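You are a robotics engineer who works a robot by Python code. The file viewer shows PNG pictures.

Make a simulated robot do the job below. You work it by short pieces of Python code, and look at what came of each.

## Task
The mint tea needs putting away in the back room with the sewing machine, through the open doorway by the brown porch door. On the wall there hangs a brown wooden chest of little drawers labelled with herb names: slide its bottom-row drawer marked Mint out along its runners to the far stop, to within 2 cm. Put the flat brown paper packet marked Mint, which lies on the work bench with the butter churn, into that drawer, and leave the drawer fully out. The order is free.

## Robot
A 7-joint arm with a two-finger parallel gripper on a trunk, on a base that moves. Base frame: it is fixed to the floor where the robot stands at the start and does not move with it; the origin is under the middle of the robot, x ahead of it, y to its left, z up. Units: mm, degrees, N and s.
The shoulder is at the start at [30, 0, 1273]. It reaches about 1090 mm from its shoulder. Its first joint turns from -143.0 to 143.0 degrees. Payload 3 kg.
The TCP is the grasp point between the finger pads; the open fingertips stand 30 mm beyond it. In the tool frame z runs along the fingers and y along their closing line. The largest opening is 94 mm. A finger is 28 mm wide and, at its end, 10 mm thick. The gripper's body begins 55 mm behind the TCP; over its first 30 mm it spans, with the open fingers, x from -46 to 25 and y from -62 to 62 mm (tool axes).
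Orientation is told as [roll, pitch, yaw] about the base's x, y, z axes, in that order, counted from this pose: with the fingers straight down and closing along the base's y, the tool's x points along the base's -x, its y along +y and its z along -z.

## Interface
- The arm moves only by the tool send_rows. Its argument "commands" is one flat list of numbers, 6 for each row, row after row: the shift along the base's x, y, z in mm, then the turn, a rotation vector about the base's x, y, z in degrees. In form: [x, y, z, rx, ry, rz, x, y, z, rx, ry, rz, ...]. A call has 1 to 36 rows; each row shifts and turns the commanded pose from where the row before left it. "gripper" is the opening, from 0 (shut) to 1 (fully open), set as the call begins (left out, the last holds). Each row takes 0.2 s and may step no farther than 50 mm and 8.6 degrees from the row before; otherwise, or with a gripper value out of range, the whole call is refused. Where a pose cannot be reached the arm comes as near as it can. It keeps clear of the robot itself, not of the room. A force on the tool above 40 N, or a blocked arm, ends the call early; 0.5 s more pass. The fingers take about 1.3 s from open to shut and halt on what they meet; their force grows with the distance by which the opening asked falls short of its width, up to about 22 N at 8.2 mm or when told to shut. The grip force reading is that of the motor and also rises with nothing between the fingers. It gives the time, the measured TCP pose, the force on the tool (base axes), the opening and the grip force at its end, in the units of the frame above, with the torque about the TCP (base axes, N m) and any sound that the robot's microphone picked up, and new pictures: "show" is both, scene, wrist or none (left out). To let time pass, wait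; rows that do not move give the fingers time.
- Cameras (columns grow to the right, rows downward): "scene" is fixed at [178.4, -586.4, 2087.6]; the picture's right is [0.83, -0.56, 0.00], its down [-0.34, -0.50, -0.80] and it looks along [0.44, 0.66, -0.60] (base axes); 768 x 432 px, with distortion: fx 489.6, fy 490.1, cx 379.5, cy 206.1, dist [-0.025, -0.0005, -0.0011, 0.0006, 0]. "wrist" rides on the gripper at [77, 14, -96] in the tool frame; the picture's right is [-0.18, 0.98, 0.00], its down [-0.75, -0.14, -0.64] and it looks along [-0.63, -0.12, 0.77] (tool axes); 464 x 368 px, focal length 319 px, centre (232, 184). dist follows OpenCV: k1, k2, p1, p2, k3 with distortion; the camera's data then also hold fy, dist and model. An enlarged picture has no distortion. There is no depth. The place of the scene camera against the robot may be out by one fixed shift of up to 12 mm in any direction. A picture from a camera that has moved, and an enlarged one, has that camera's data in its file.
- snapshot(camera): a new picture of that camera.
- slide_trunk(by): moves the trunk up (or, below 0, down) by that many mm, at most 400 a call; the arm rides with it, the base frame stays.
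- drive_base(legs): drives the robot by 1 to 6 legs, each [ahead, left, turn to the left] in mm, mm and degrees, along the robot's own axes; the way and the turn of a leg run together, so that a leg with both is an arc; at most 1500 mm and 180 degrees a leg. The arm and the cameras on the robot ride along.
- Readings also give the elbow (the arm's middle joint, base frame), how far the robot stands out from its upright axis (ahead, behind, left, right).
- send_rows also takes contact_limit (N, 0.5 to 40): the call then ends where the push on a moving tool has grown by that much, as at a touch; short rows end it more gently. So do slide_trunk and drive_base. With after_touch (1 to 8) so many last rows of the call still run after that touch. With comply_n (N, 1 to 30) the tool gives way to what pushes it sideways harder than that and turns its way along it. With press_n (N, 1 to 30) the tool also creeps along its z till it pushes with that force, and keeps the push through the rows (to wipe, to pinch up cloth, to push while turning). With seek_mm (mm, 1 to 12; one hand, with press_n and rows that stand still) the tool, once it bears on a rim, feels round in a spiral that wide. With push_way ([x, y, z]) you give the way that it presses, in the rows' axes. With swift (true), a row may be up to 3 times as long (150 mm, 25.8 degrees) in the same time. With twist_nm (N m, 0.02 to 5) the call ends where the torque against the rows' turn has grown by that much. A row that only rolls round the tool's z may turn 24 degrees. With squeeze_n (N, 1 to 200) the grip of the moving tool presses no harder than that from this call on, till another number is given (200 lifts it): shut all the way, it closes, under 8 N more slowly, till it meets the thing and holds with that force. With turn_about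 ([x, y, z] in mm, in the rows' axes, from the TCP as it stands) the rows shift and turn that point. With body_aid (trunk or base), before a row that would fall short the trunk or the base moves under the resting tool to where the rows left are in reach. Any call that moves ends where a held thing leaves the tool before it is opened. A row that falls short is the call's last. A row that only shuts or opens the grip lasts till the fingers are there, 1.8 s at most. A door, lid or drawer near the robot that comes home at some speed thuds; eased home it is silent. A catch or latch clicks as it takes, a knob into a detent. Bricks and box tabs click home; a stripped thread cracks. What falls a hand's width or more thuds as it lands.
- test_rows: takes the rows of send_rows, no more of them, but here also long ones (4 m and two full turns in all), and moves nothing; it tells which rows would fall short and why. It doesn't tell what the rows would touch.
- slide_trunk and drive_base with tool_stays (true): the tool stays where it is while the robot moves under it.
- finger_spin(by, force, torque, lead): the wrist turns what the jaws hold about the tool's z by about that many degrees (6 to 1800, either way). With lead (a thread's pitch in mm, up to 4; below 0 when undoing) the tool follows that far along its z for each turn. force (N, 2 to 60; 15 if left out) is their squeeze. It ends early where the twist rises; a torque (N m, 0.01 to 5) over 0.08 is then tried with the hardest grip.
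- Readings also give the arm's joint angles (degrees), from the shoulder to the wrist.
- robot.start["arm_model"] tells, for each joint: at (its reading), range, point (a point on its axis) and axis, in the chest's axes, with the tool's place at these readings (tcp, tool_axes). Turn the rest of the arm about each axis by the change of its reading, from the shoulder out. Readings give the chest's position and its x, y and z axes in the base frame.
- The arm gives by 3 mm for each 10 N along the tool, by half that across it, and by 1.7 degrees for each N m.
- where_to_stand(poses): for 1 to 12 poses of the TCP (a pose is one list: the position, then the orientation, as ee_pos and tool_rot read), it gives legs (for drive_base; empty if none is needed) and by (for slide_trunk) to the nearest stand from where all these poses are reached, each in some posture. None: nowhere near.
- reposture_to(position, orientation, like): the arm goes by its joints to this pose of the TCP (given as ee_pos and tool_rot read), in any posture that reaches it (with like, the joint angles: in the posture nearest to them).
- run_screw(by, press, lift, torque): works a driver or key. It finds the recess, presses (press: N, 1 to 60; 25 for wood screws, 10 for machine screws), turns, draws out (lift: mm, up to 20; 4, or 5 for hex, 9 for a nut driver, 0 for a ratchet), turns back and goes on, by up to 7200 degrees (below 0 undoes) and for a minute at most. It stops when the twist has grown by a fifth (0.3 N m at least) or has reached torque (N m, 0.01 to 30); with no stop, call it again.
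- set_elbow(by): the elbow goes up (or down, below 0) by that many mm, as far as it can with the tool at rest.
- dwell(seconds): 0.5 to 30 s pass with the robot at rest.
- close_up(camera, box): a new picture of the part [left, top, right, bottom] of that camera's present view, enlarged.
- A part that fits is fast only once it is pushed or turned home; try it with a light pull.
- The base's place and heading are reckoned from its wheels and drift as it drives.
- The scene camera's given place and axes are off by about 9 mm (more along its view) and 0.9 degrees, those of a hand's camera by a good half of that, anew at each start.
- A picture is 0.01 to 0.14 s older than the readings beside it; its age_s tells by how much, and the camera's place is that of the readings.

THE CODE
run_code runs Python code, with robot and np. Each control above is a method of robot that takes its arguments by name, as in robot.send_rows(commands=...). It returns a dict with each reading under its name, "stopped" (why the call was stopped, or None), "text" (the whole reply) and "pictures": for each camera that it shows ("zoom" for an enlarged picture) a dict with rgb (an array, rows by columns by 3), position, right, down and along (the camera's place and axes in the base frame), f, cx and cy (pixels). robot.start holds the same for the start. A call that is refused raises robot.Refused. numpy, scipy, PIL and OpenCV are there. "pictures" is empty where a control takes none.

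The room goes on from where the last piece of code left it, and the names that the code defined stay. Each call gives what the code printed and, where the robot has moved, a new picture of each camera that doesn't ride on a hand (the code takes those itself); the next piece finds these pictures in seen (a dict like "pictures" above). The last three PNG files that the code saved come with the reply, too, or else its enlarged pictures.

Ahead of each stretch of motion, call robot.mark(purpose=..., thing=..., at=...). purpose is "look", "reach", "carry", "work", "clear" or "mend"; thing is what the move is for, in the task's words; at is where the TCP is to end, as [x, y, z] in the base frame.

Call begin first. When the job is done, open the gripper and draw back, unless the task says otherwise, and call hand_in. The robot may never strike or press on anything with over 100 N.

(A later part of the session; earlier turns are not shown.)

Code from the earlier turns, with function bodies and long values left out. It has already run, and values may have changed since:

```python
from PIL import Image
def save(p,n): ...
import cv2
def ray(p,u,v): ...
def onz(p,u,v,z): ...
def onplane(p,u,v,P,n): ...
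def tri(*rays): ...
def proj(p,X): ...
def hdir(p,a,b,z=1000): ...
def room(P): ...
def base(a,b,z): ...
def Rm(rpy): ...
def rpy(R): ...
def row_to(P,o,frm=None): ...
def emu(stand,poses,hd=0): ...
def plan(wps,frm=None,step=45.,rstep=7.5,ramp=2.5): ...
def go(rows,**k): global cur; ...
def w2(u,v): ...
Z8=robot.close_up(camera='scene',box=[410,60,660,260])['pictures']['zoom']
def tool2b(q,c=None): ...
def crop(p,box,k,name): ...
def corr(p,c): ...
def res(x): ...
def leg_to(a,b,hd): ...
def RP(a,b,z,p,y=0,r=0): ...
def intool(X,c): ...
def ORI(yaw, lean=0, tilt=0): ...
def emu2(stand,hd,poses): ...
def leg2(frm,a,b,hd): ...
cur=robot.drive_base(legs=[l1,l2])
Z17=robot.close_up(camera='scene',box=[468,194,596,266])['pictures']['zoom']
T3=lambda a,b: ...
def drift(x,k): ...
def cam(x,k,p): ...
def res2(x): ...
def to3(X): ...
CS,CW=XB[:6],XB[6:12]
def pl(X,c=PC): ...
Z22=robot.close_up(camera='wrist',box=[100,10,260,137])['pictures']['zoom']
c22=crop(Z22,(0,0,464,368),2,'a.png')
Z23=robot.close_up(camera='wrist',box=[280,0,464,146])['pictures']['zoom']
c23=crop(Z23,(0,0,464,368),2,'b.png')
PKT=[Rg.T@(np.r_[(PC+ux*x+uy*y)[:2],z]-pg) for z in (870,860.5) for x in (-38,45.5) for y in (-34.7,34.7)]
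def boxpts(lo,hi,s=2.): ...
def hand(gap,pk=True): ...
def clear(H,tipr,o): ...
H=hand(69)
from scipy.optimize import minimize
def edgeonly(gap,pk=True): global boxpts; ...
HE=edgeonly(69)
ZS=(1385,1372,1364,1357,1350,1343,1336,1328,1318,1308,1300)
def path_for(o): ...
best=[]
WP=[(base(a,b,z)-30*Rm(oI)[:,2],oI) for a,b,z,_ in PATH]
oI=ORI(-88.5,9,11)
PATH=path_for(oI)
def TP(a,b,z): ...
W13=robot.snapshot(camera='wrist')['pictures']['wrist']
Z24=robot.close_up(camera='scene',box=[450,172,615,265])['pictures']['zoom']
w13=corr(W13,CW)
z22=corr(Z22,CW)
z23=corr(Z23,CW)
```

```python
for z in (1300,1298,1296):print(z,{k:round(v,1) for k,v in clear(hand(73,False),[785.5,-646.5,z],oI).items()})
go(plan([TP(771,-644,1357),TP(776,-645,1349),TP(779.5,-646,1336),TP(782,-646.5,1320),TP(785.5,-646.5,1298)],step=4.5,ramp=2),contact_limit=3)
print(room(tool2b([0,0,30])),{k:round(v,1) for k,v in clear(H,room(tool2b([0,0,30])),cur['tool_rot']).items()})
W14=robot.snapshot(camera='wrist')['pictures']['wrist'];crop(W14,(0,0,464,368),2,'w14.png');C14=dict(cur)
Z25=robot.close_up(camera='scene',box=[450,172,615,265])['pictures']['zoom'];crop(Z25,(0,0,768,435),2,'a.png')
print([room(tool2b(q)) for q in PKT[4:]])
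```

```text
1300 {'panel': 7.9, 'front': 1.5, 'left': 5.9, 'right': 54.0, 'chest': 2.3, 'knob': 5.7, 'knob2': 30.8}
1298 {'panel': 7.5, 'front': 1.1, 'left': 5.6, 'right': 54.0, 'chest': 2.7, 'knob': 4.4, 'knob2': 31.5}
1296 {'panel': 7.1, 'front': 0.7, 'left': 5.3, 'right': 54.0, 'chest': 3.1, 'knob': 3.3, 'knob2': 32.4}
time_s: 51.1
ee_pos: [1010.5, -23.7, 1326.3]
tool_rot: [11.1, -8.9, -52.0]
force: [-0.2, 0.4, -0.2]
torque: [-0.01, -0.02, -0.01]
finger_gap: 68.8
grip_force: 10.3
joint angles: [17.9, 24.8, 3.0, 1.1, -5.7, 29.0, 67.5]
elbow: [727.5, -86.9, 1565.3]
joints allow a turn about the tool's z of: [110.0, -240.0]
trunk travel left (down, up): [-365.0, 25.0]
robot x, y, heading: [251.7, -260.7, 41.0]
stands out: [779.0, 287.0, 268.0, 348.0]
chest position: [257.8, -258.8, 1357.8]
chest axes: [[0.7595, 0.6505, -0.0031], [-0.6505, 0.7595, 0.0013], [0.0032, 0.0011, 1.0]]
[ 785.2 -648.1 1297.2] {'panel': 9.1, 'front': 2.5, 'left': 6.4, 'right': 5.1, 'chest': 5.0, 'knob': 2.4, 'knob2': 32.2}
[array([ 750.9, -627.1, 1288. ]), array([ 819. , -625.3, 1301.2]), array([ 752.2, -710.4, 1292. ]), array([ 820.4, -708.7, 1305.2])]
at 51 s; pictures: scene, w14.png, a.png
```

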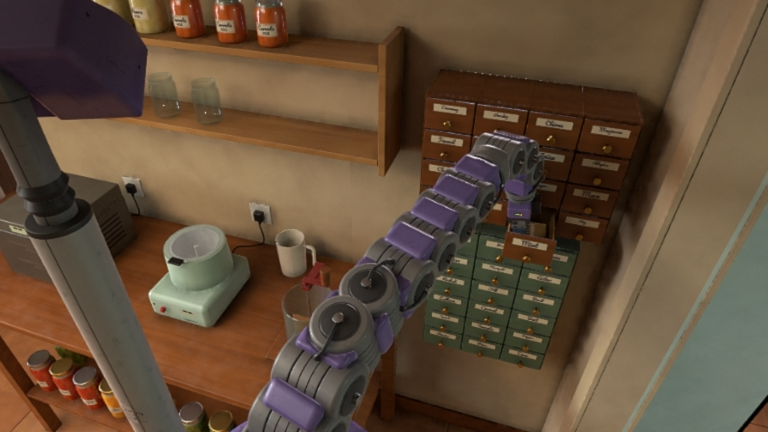

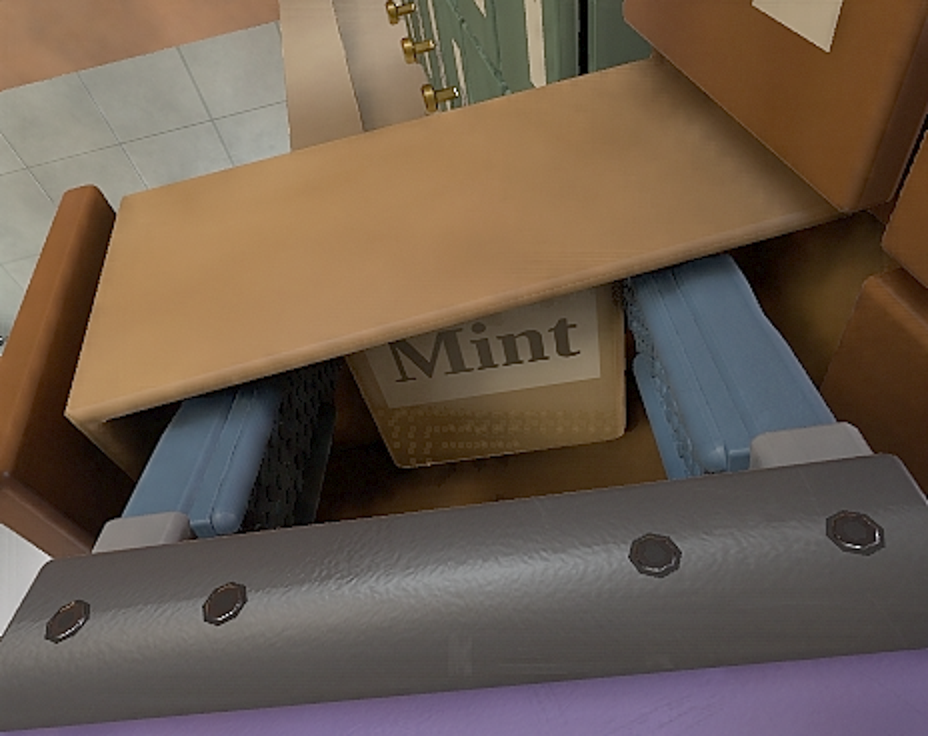

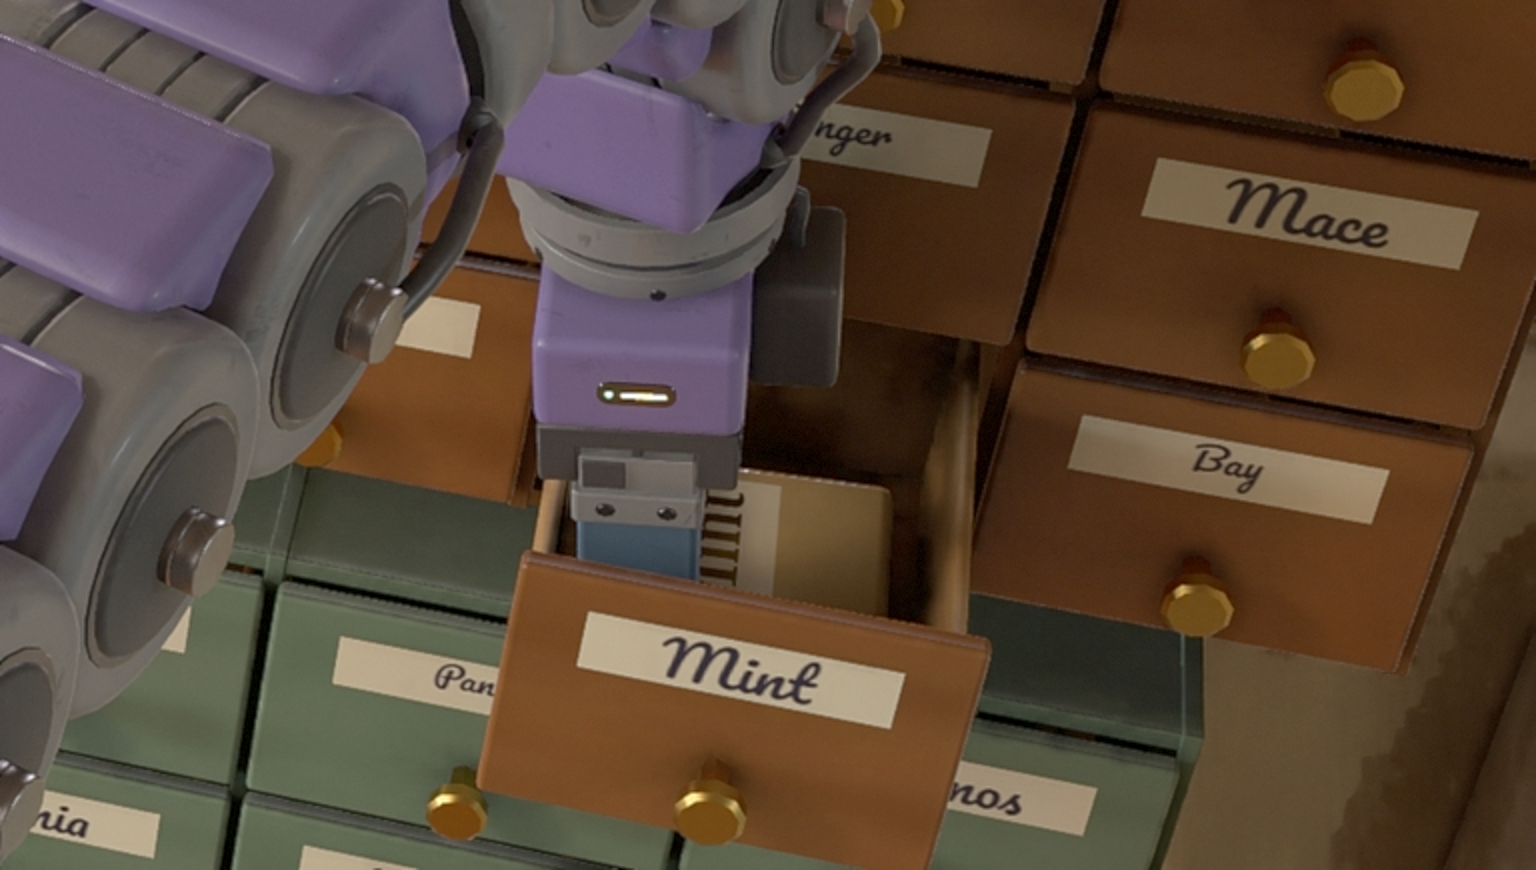

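```python
robot.mark(purpose='clear',thing='packet marked Mint',at=list(base(600,-520,1480)))
go([0]*12,gripper=0.785)
W15=robot.snapshot(camera='wrist')['pictures']['wrist'];crop(W15,(0,0,464,368),2,'w15.png')
go(plan([TP(782,-646.5,1318)],step=5,ramp=2),contact_limit=4)
print(room(tool2b([0,0,30])))
W16=robot.snapshot(camera='wrist')['pictures']['wrist'];crop(W16,(0,0,464,368),2,'w16.png')
Z26=robot.close_up(camera='scene',box=[450,172,615,265])['pictures']['zoom'];crop(Z26,(0,0,768,435),1,'a.png')
```

```text
time_s: 51.9
ee_pos: [1010.3, -23.3, 1326.5]
tool_rot: [11.0, -8.9, -52.0]
force: [-0.2, -0.5, 0.2]
mean force: [0.12, -0.17, -0.09]
torque: [0.03, -0.01, 0.0]
finger_gap: 73.6
grip_force: 0.0
joint angles: [18.0, 24.9, 2.9, 1.0, -5.6, 29.2, 67.5]
elbow: [726.6, -88.3, 1563.0]
joints allow a turn about the tool's z of: [110.0, -240.0]
trunk travel left (down, up): [-365.0, 25.0]
robot x, y, heading: [251.7, -260.7, 41.0]
stands out: [781.0, 287.0, 268.0, 348.0]
chest position: [257.8, -258.7, 1357.8]
chest axes: [[0.7595, 0.6505, -0.0032], [-0.6505, 0.7595, 0.0012], [0.0032, 0.0012, 1.0]]
time_s: 53.5
ee_pos: [1008.1, -23.4, 1349.1]
tool_rot: [11.3, -9.4, -52.0]
force: [0.2, -0.5, 0.4]
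torque: [0.01, -0.01, 0.02]
finger_gap: 73.6
grip_force: 0.0
joint angles: [17.8, 24.4, 2.8, 0.7, -6.1, 29.9, 67.5]
elbow: [723.7, -84.9, 1578.4]
joints allow a turn about the tool's z of: [110.0, -240.0]
trunk travel left (down, up): [-365.0, 25.0]
robot x, y, heading: [251.7, -260.7, 41.0]
stands out: [779.0, 287.0, 268.0, 345.0]
chest position: [257.8, -258.7, 1357.8]
chest axes: [[0.7595, 0.6505, -0.0032], [-0.6505, 0.7595, 0.0012], [0.0032, 0.0012, 1.0]]
[ 783.6 -646.6 1320.1]
at 54 s; pictures: scene, w15.png, w16.png, a.png
```

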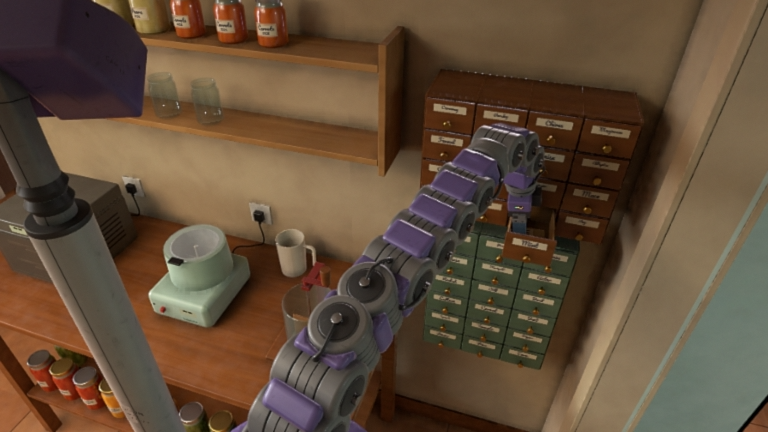

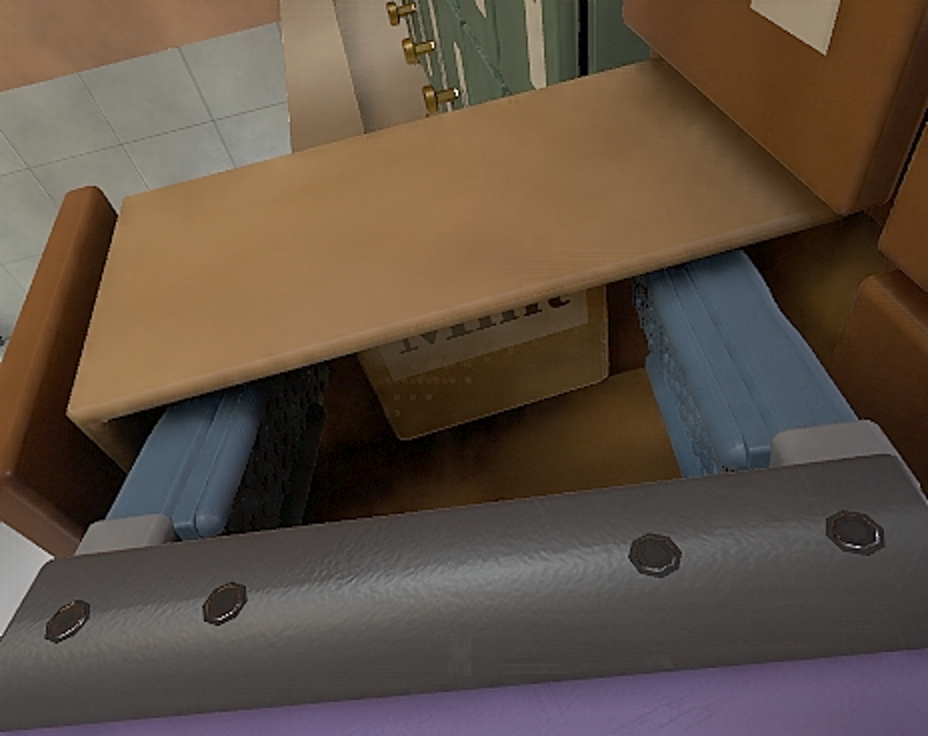

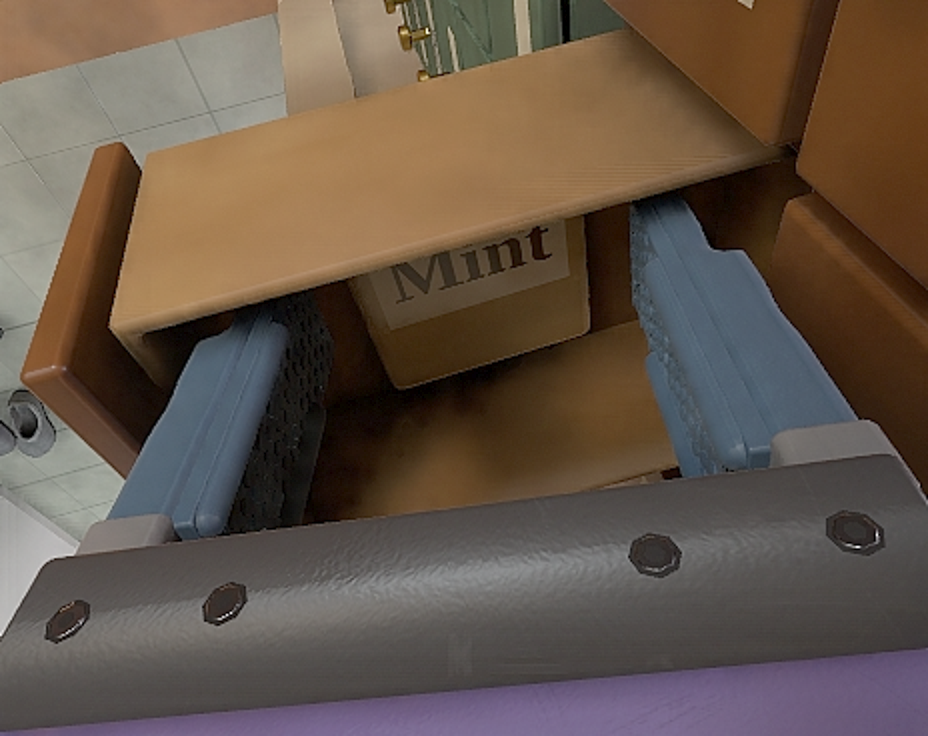

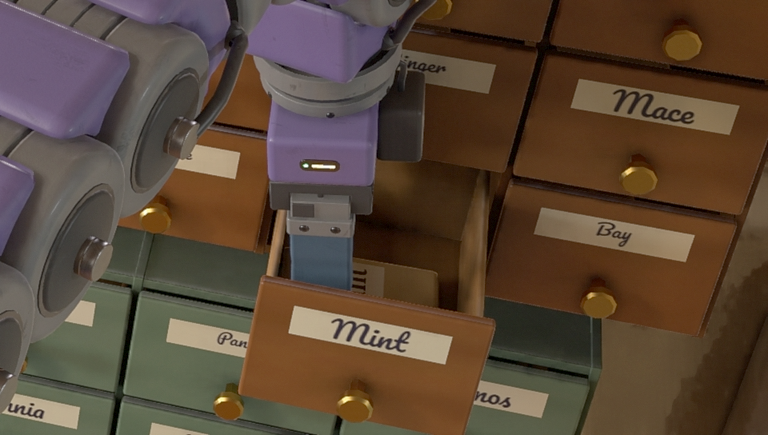

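```python
out1=[TP(778,-645,1343),TP(769,-641,1366),TP(755,-633,1402)]
out2=[(base(690,-570,1465),ORI(-80,8,9)),(base(590,-450,1480),ORI(-65,6,5))]
print(robot.test_rows(commands=plan(out1,step=14,ramp=3)+plan(out2,frm=out1[-1]))['text'])
robot.mark(purpose='clear',thing='drawer marked Mint',at=list(out2[-1][0]))
go(plan(out1,step=14,ramp=3),gripper=0.55)
assert cur['stopped'] is None
go(plan(out2),gripper=1.0)
Z27=robot.close_up(camera='scene',box=[468,194,596,266])['pictures']['zoom'];crop(Z27,(160,0,600,435),2,'a.png')
Z28=robot.close_up(camera='scene',box=[410,60,660,260])['pictures']['zoom']
SF=robot.snapshot(camera='scene')['pictures']['scene']
Image.fromarray(np.vstack([Z28['rgb'],Z8['rgb']])).save('b.png')
g=lambda p:cv2.cvtColor(p['rgb'],cv2.COLOR_RGB2GRAY).astype(np.float32)
print('drawer shift px',cv2.phaseCorrelate(g(Z17)[250:420,230:490],g(Z27)[250:420,230:490]))
print('ginger shift px',cv2.phaseCorrelate(g(Z17)[0:70,360:460],g(Z27)[0:70,360:460]))
```

```text
every row is in reach
time_s: 55.7
ee_pos: [975.0, -30.4, 1429.7]
tool_rot: [11.2, -9.0, -52.1]
force: [-0.6, 0.4, -0.2]
torque: [0.02, 0.0, 0.02]
finger_gap: 51.4
grip_force: 0.1
joint angles: [17.3, 21.1, 2.9, 1.9, -7.1, 31.6, 67.4]
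elbow: [692.1, -96.0, 1639.1]
joints allow a turn about the tool's z of: [110.0, -240.0]
trunk travel left (down, up): [-365.0, 25.0]
robot x, y, heading: [251.6, -260.8, 41.0]
stands out: [739.0, 287.0, 268.0, 331.0]
chest position: [257.6, -258.6, 1357.8]
chest axes: [[0.7595, 0.6505, -0.0031], [-0.6505, 0.7595, 0.0011], [0.0031, 0.0012, 1.0]]
time_s: 58.4
ee_pos: [741.3, 11.8, 1480.8]
tool_rot: [4.4, -8.1, -27.2]
force: [0.2, -0.6, 0.5]
torque: [-0.02, 0.01, -0.02]
finger_gap: 93.8
grip_force: 0.0
joint angles: [10.1, 7.4, -0.2, 18.5, -4.2, 25.2, 58.3]
elbow: [510.6, -99.7, 1779.6]
joints allow a turn about the tool's z of: [120.0, -240.0]
trunk travel left (down, up): [-365.0, 25.0]
robot x, y, heading: [251.7, -260.8, 41.0]
stands out: [610.0, 288.0, 269.0, 261.0]
chest position: [255.2, -258.1, 1359.0]
chest axes: [[0.7595, 0.6506, -0.0021], [-0.6506, 0.7595, -0.0001], [0.0015, 0.0014, 1.0]]
drawer shift px ((0.015802659183606238, -0.023038339759978044), 0.9412949129583413)
ginger shift px ((0.03578474477063054, 0.00992035708607375), 0.90222610367669)
at 58 s; pictures: scene, a.png, b.png
```

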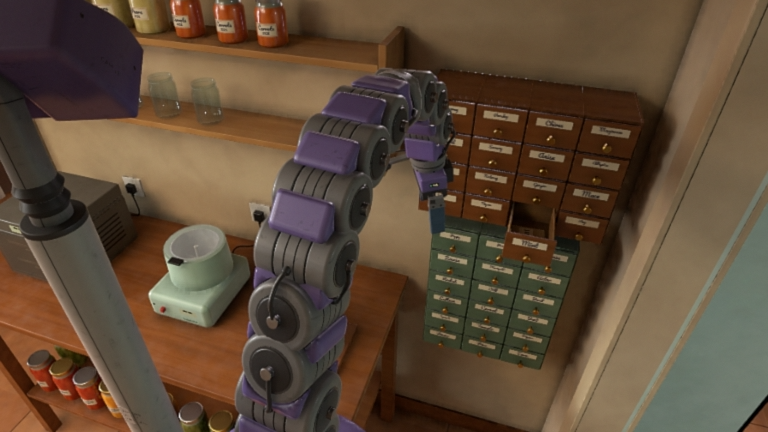

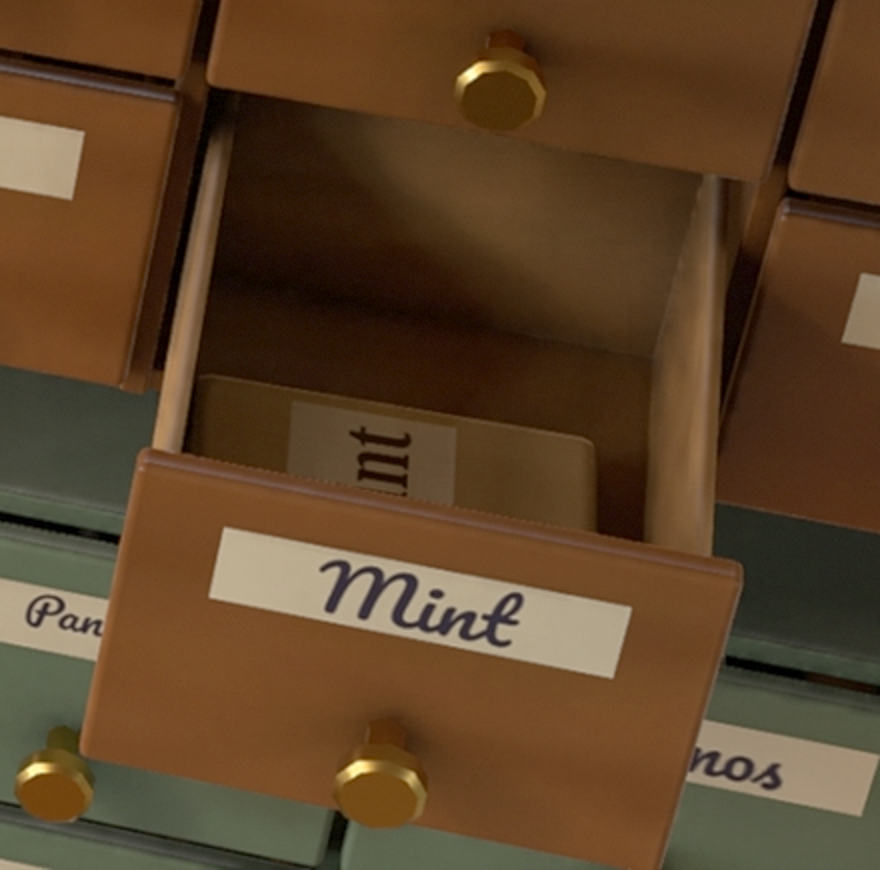

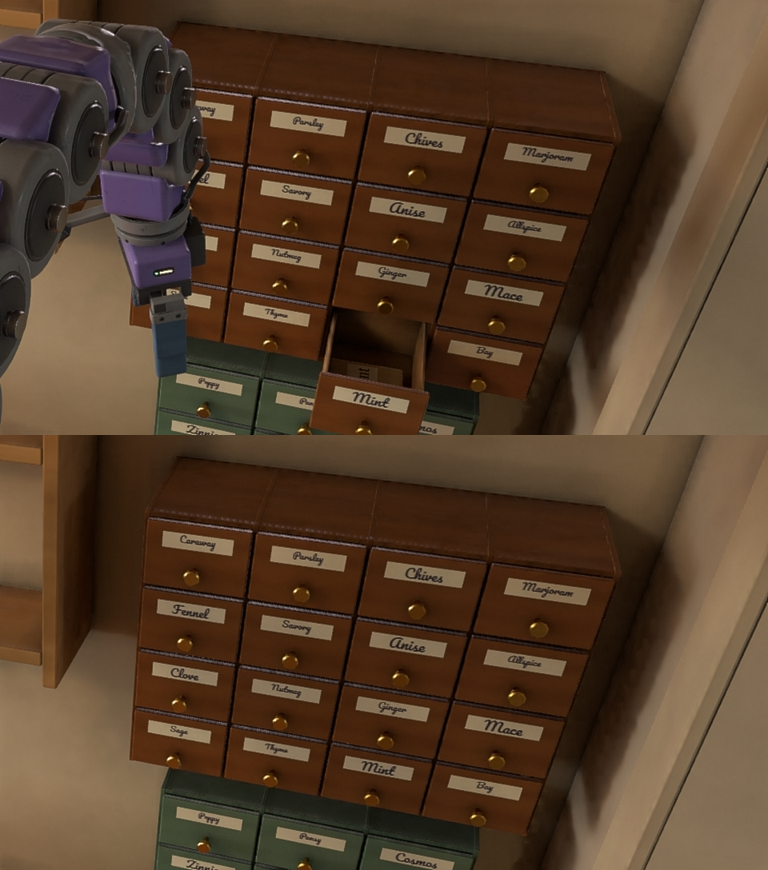

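Request:
hand_in()

```text
Handed in.
```

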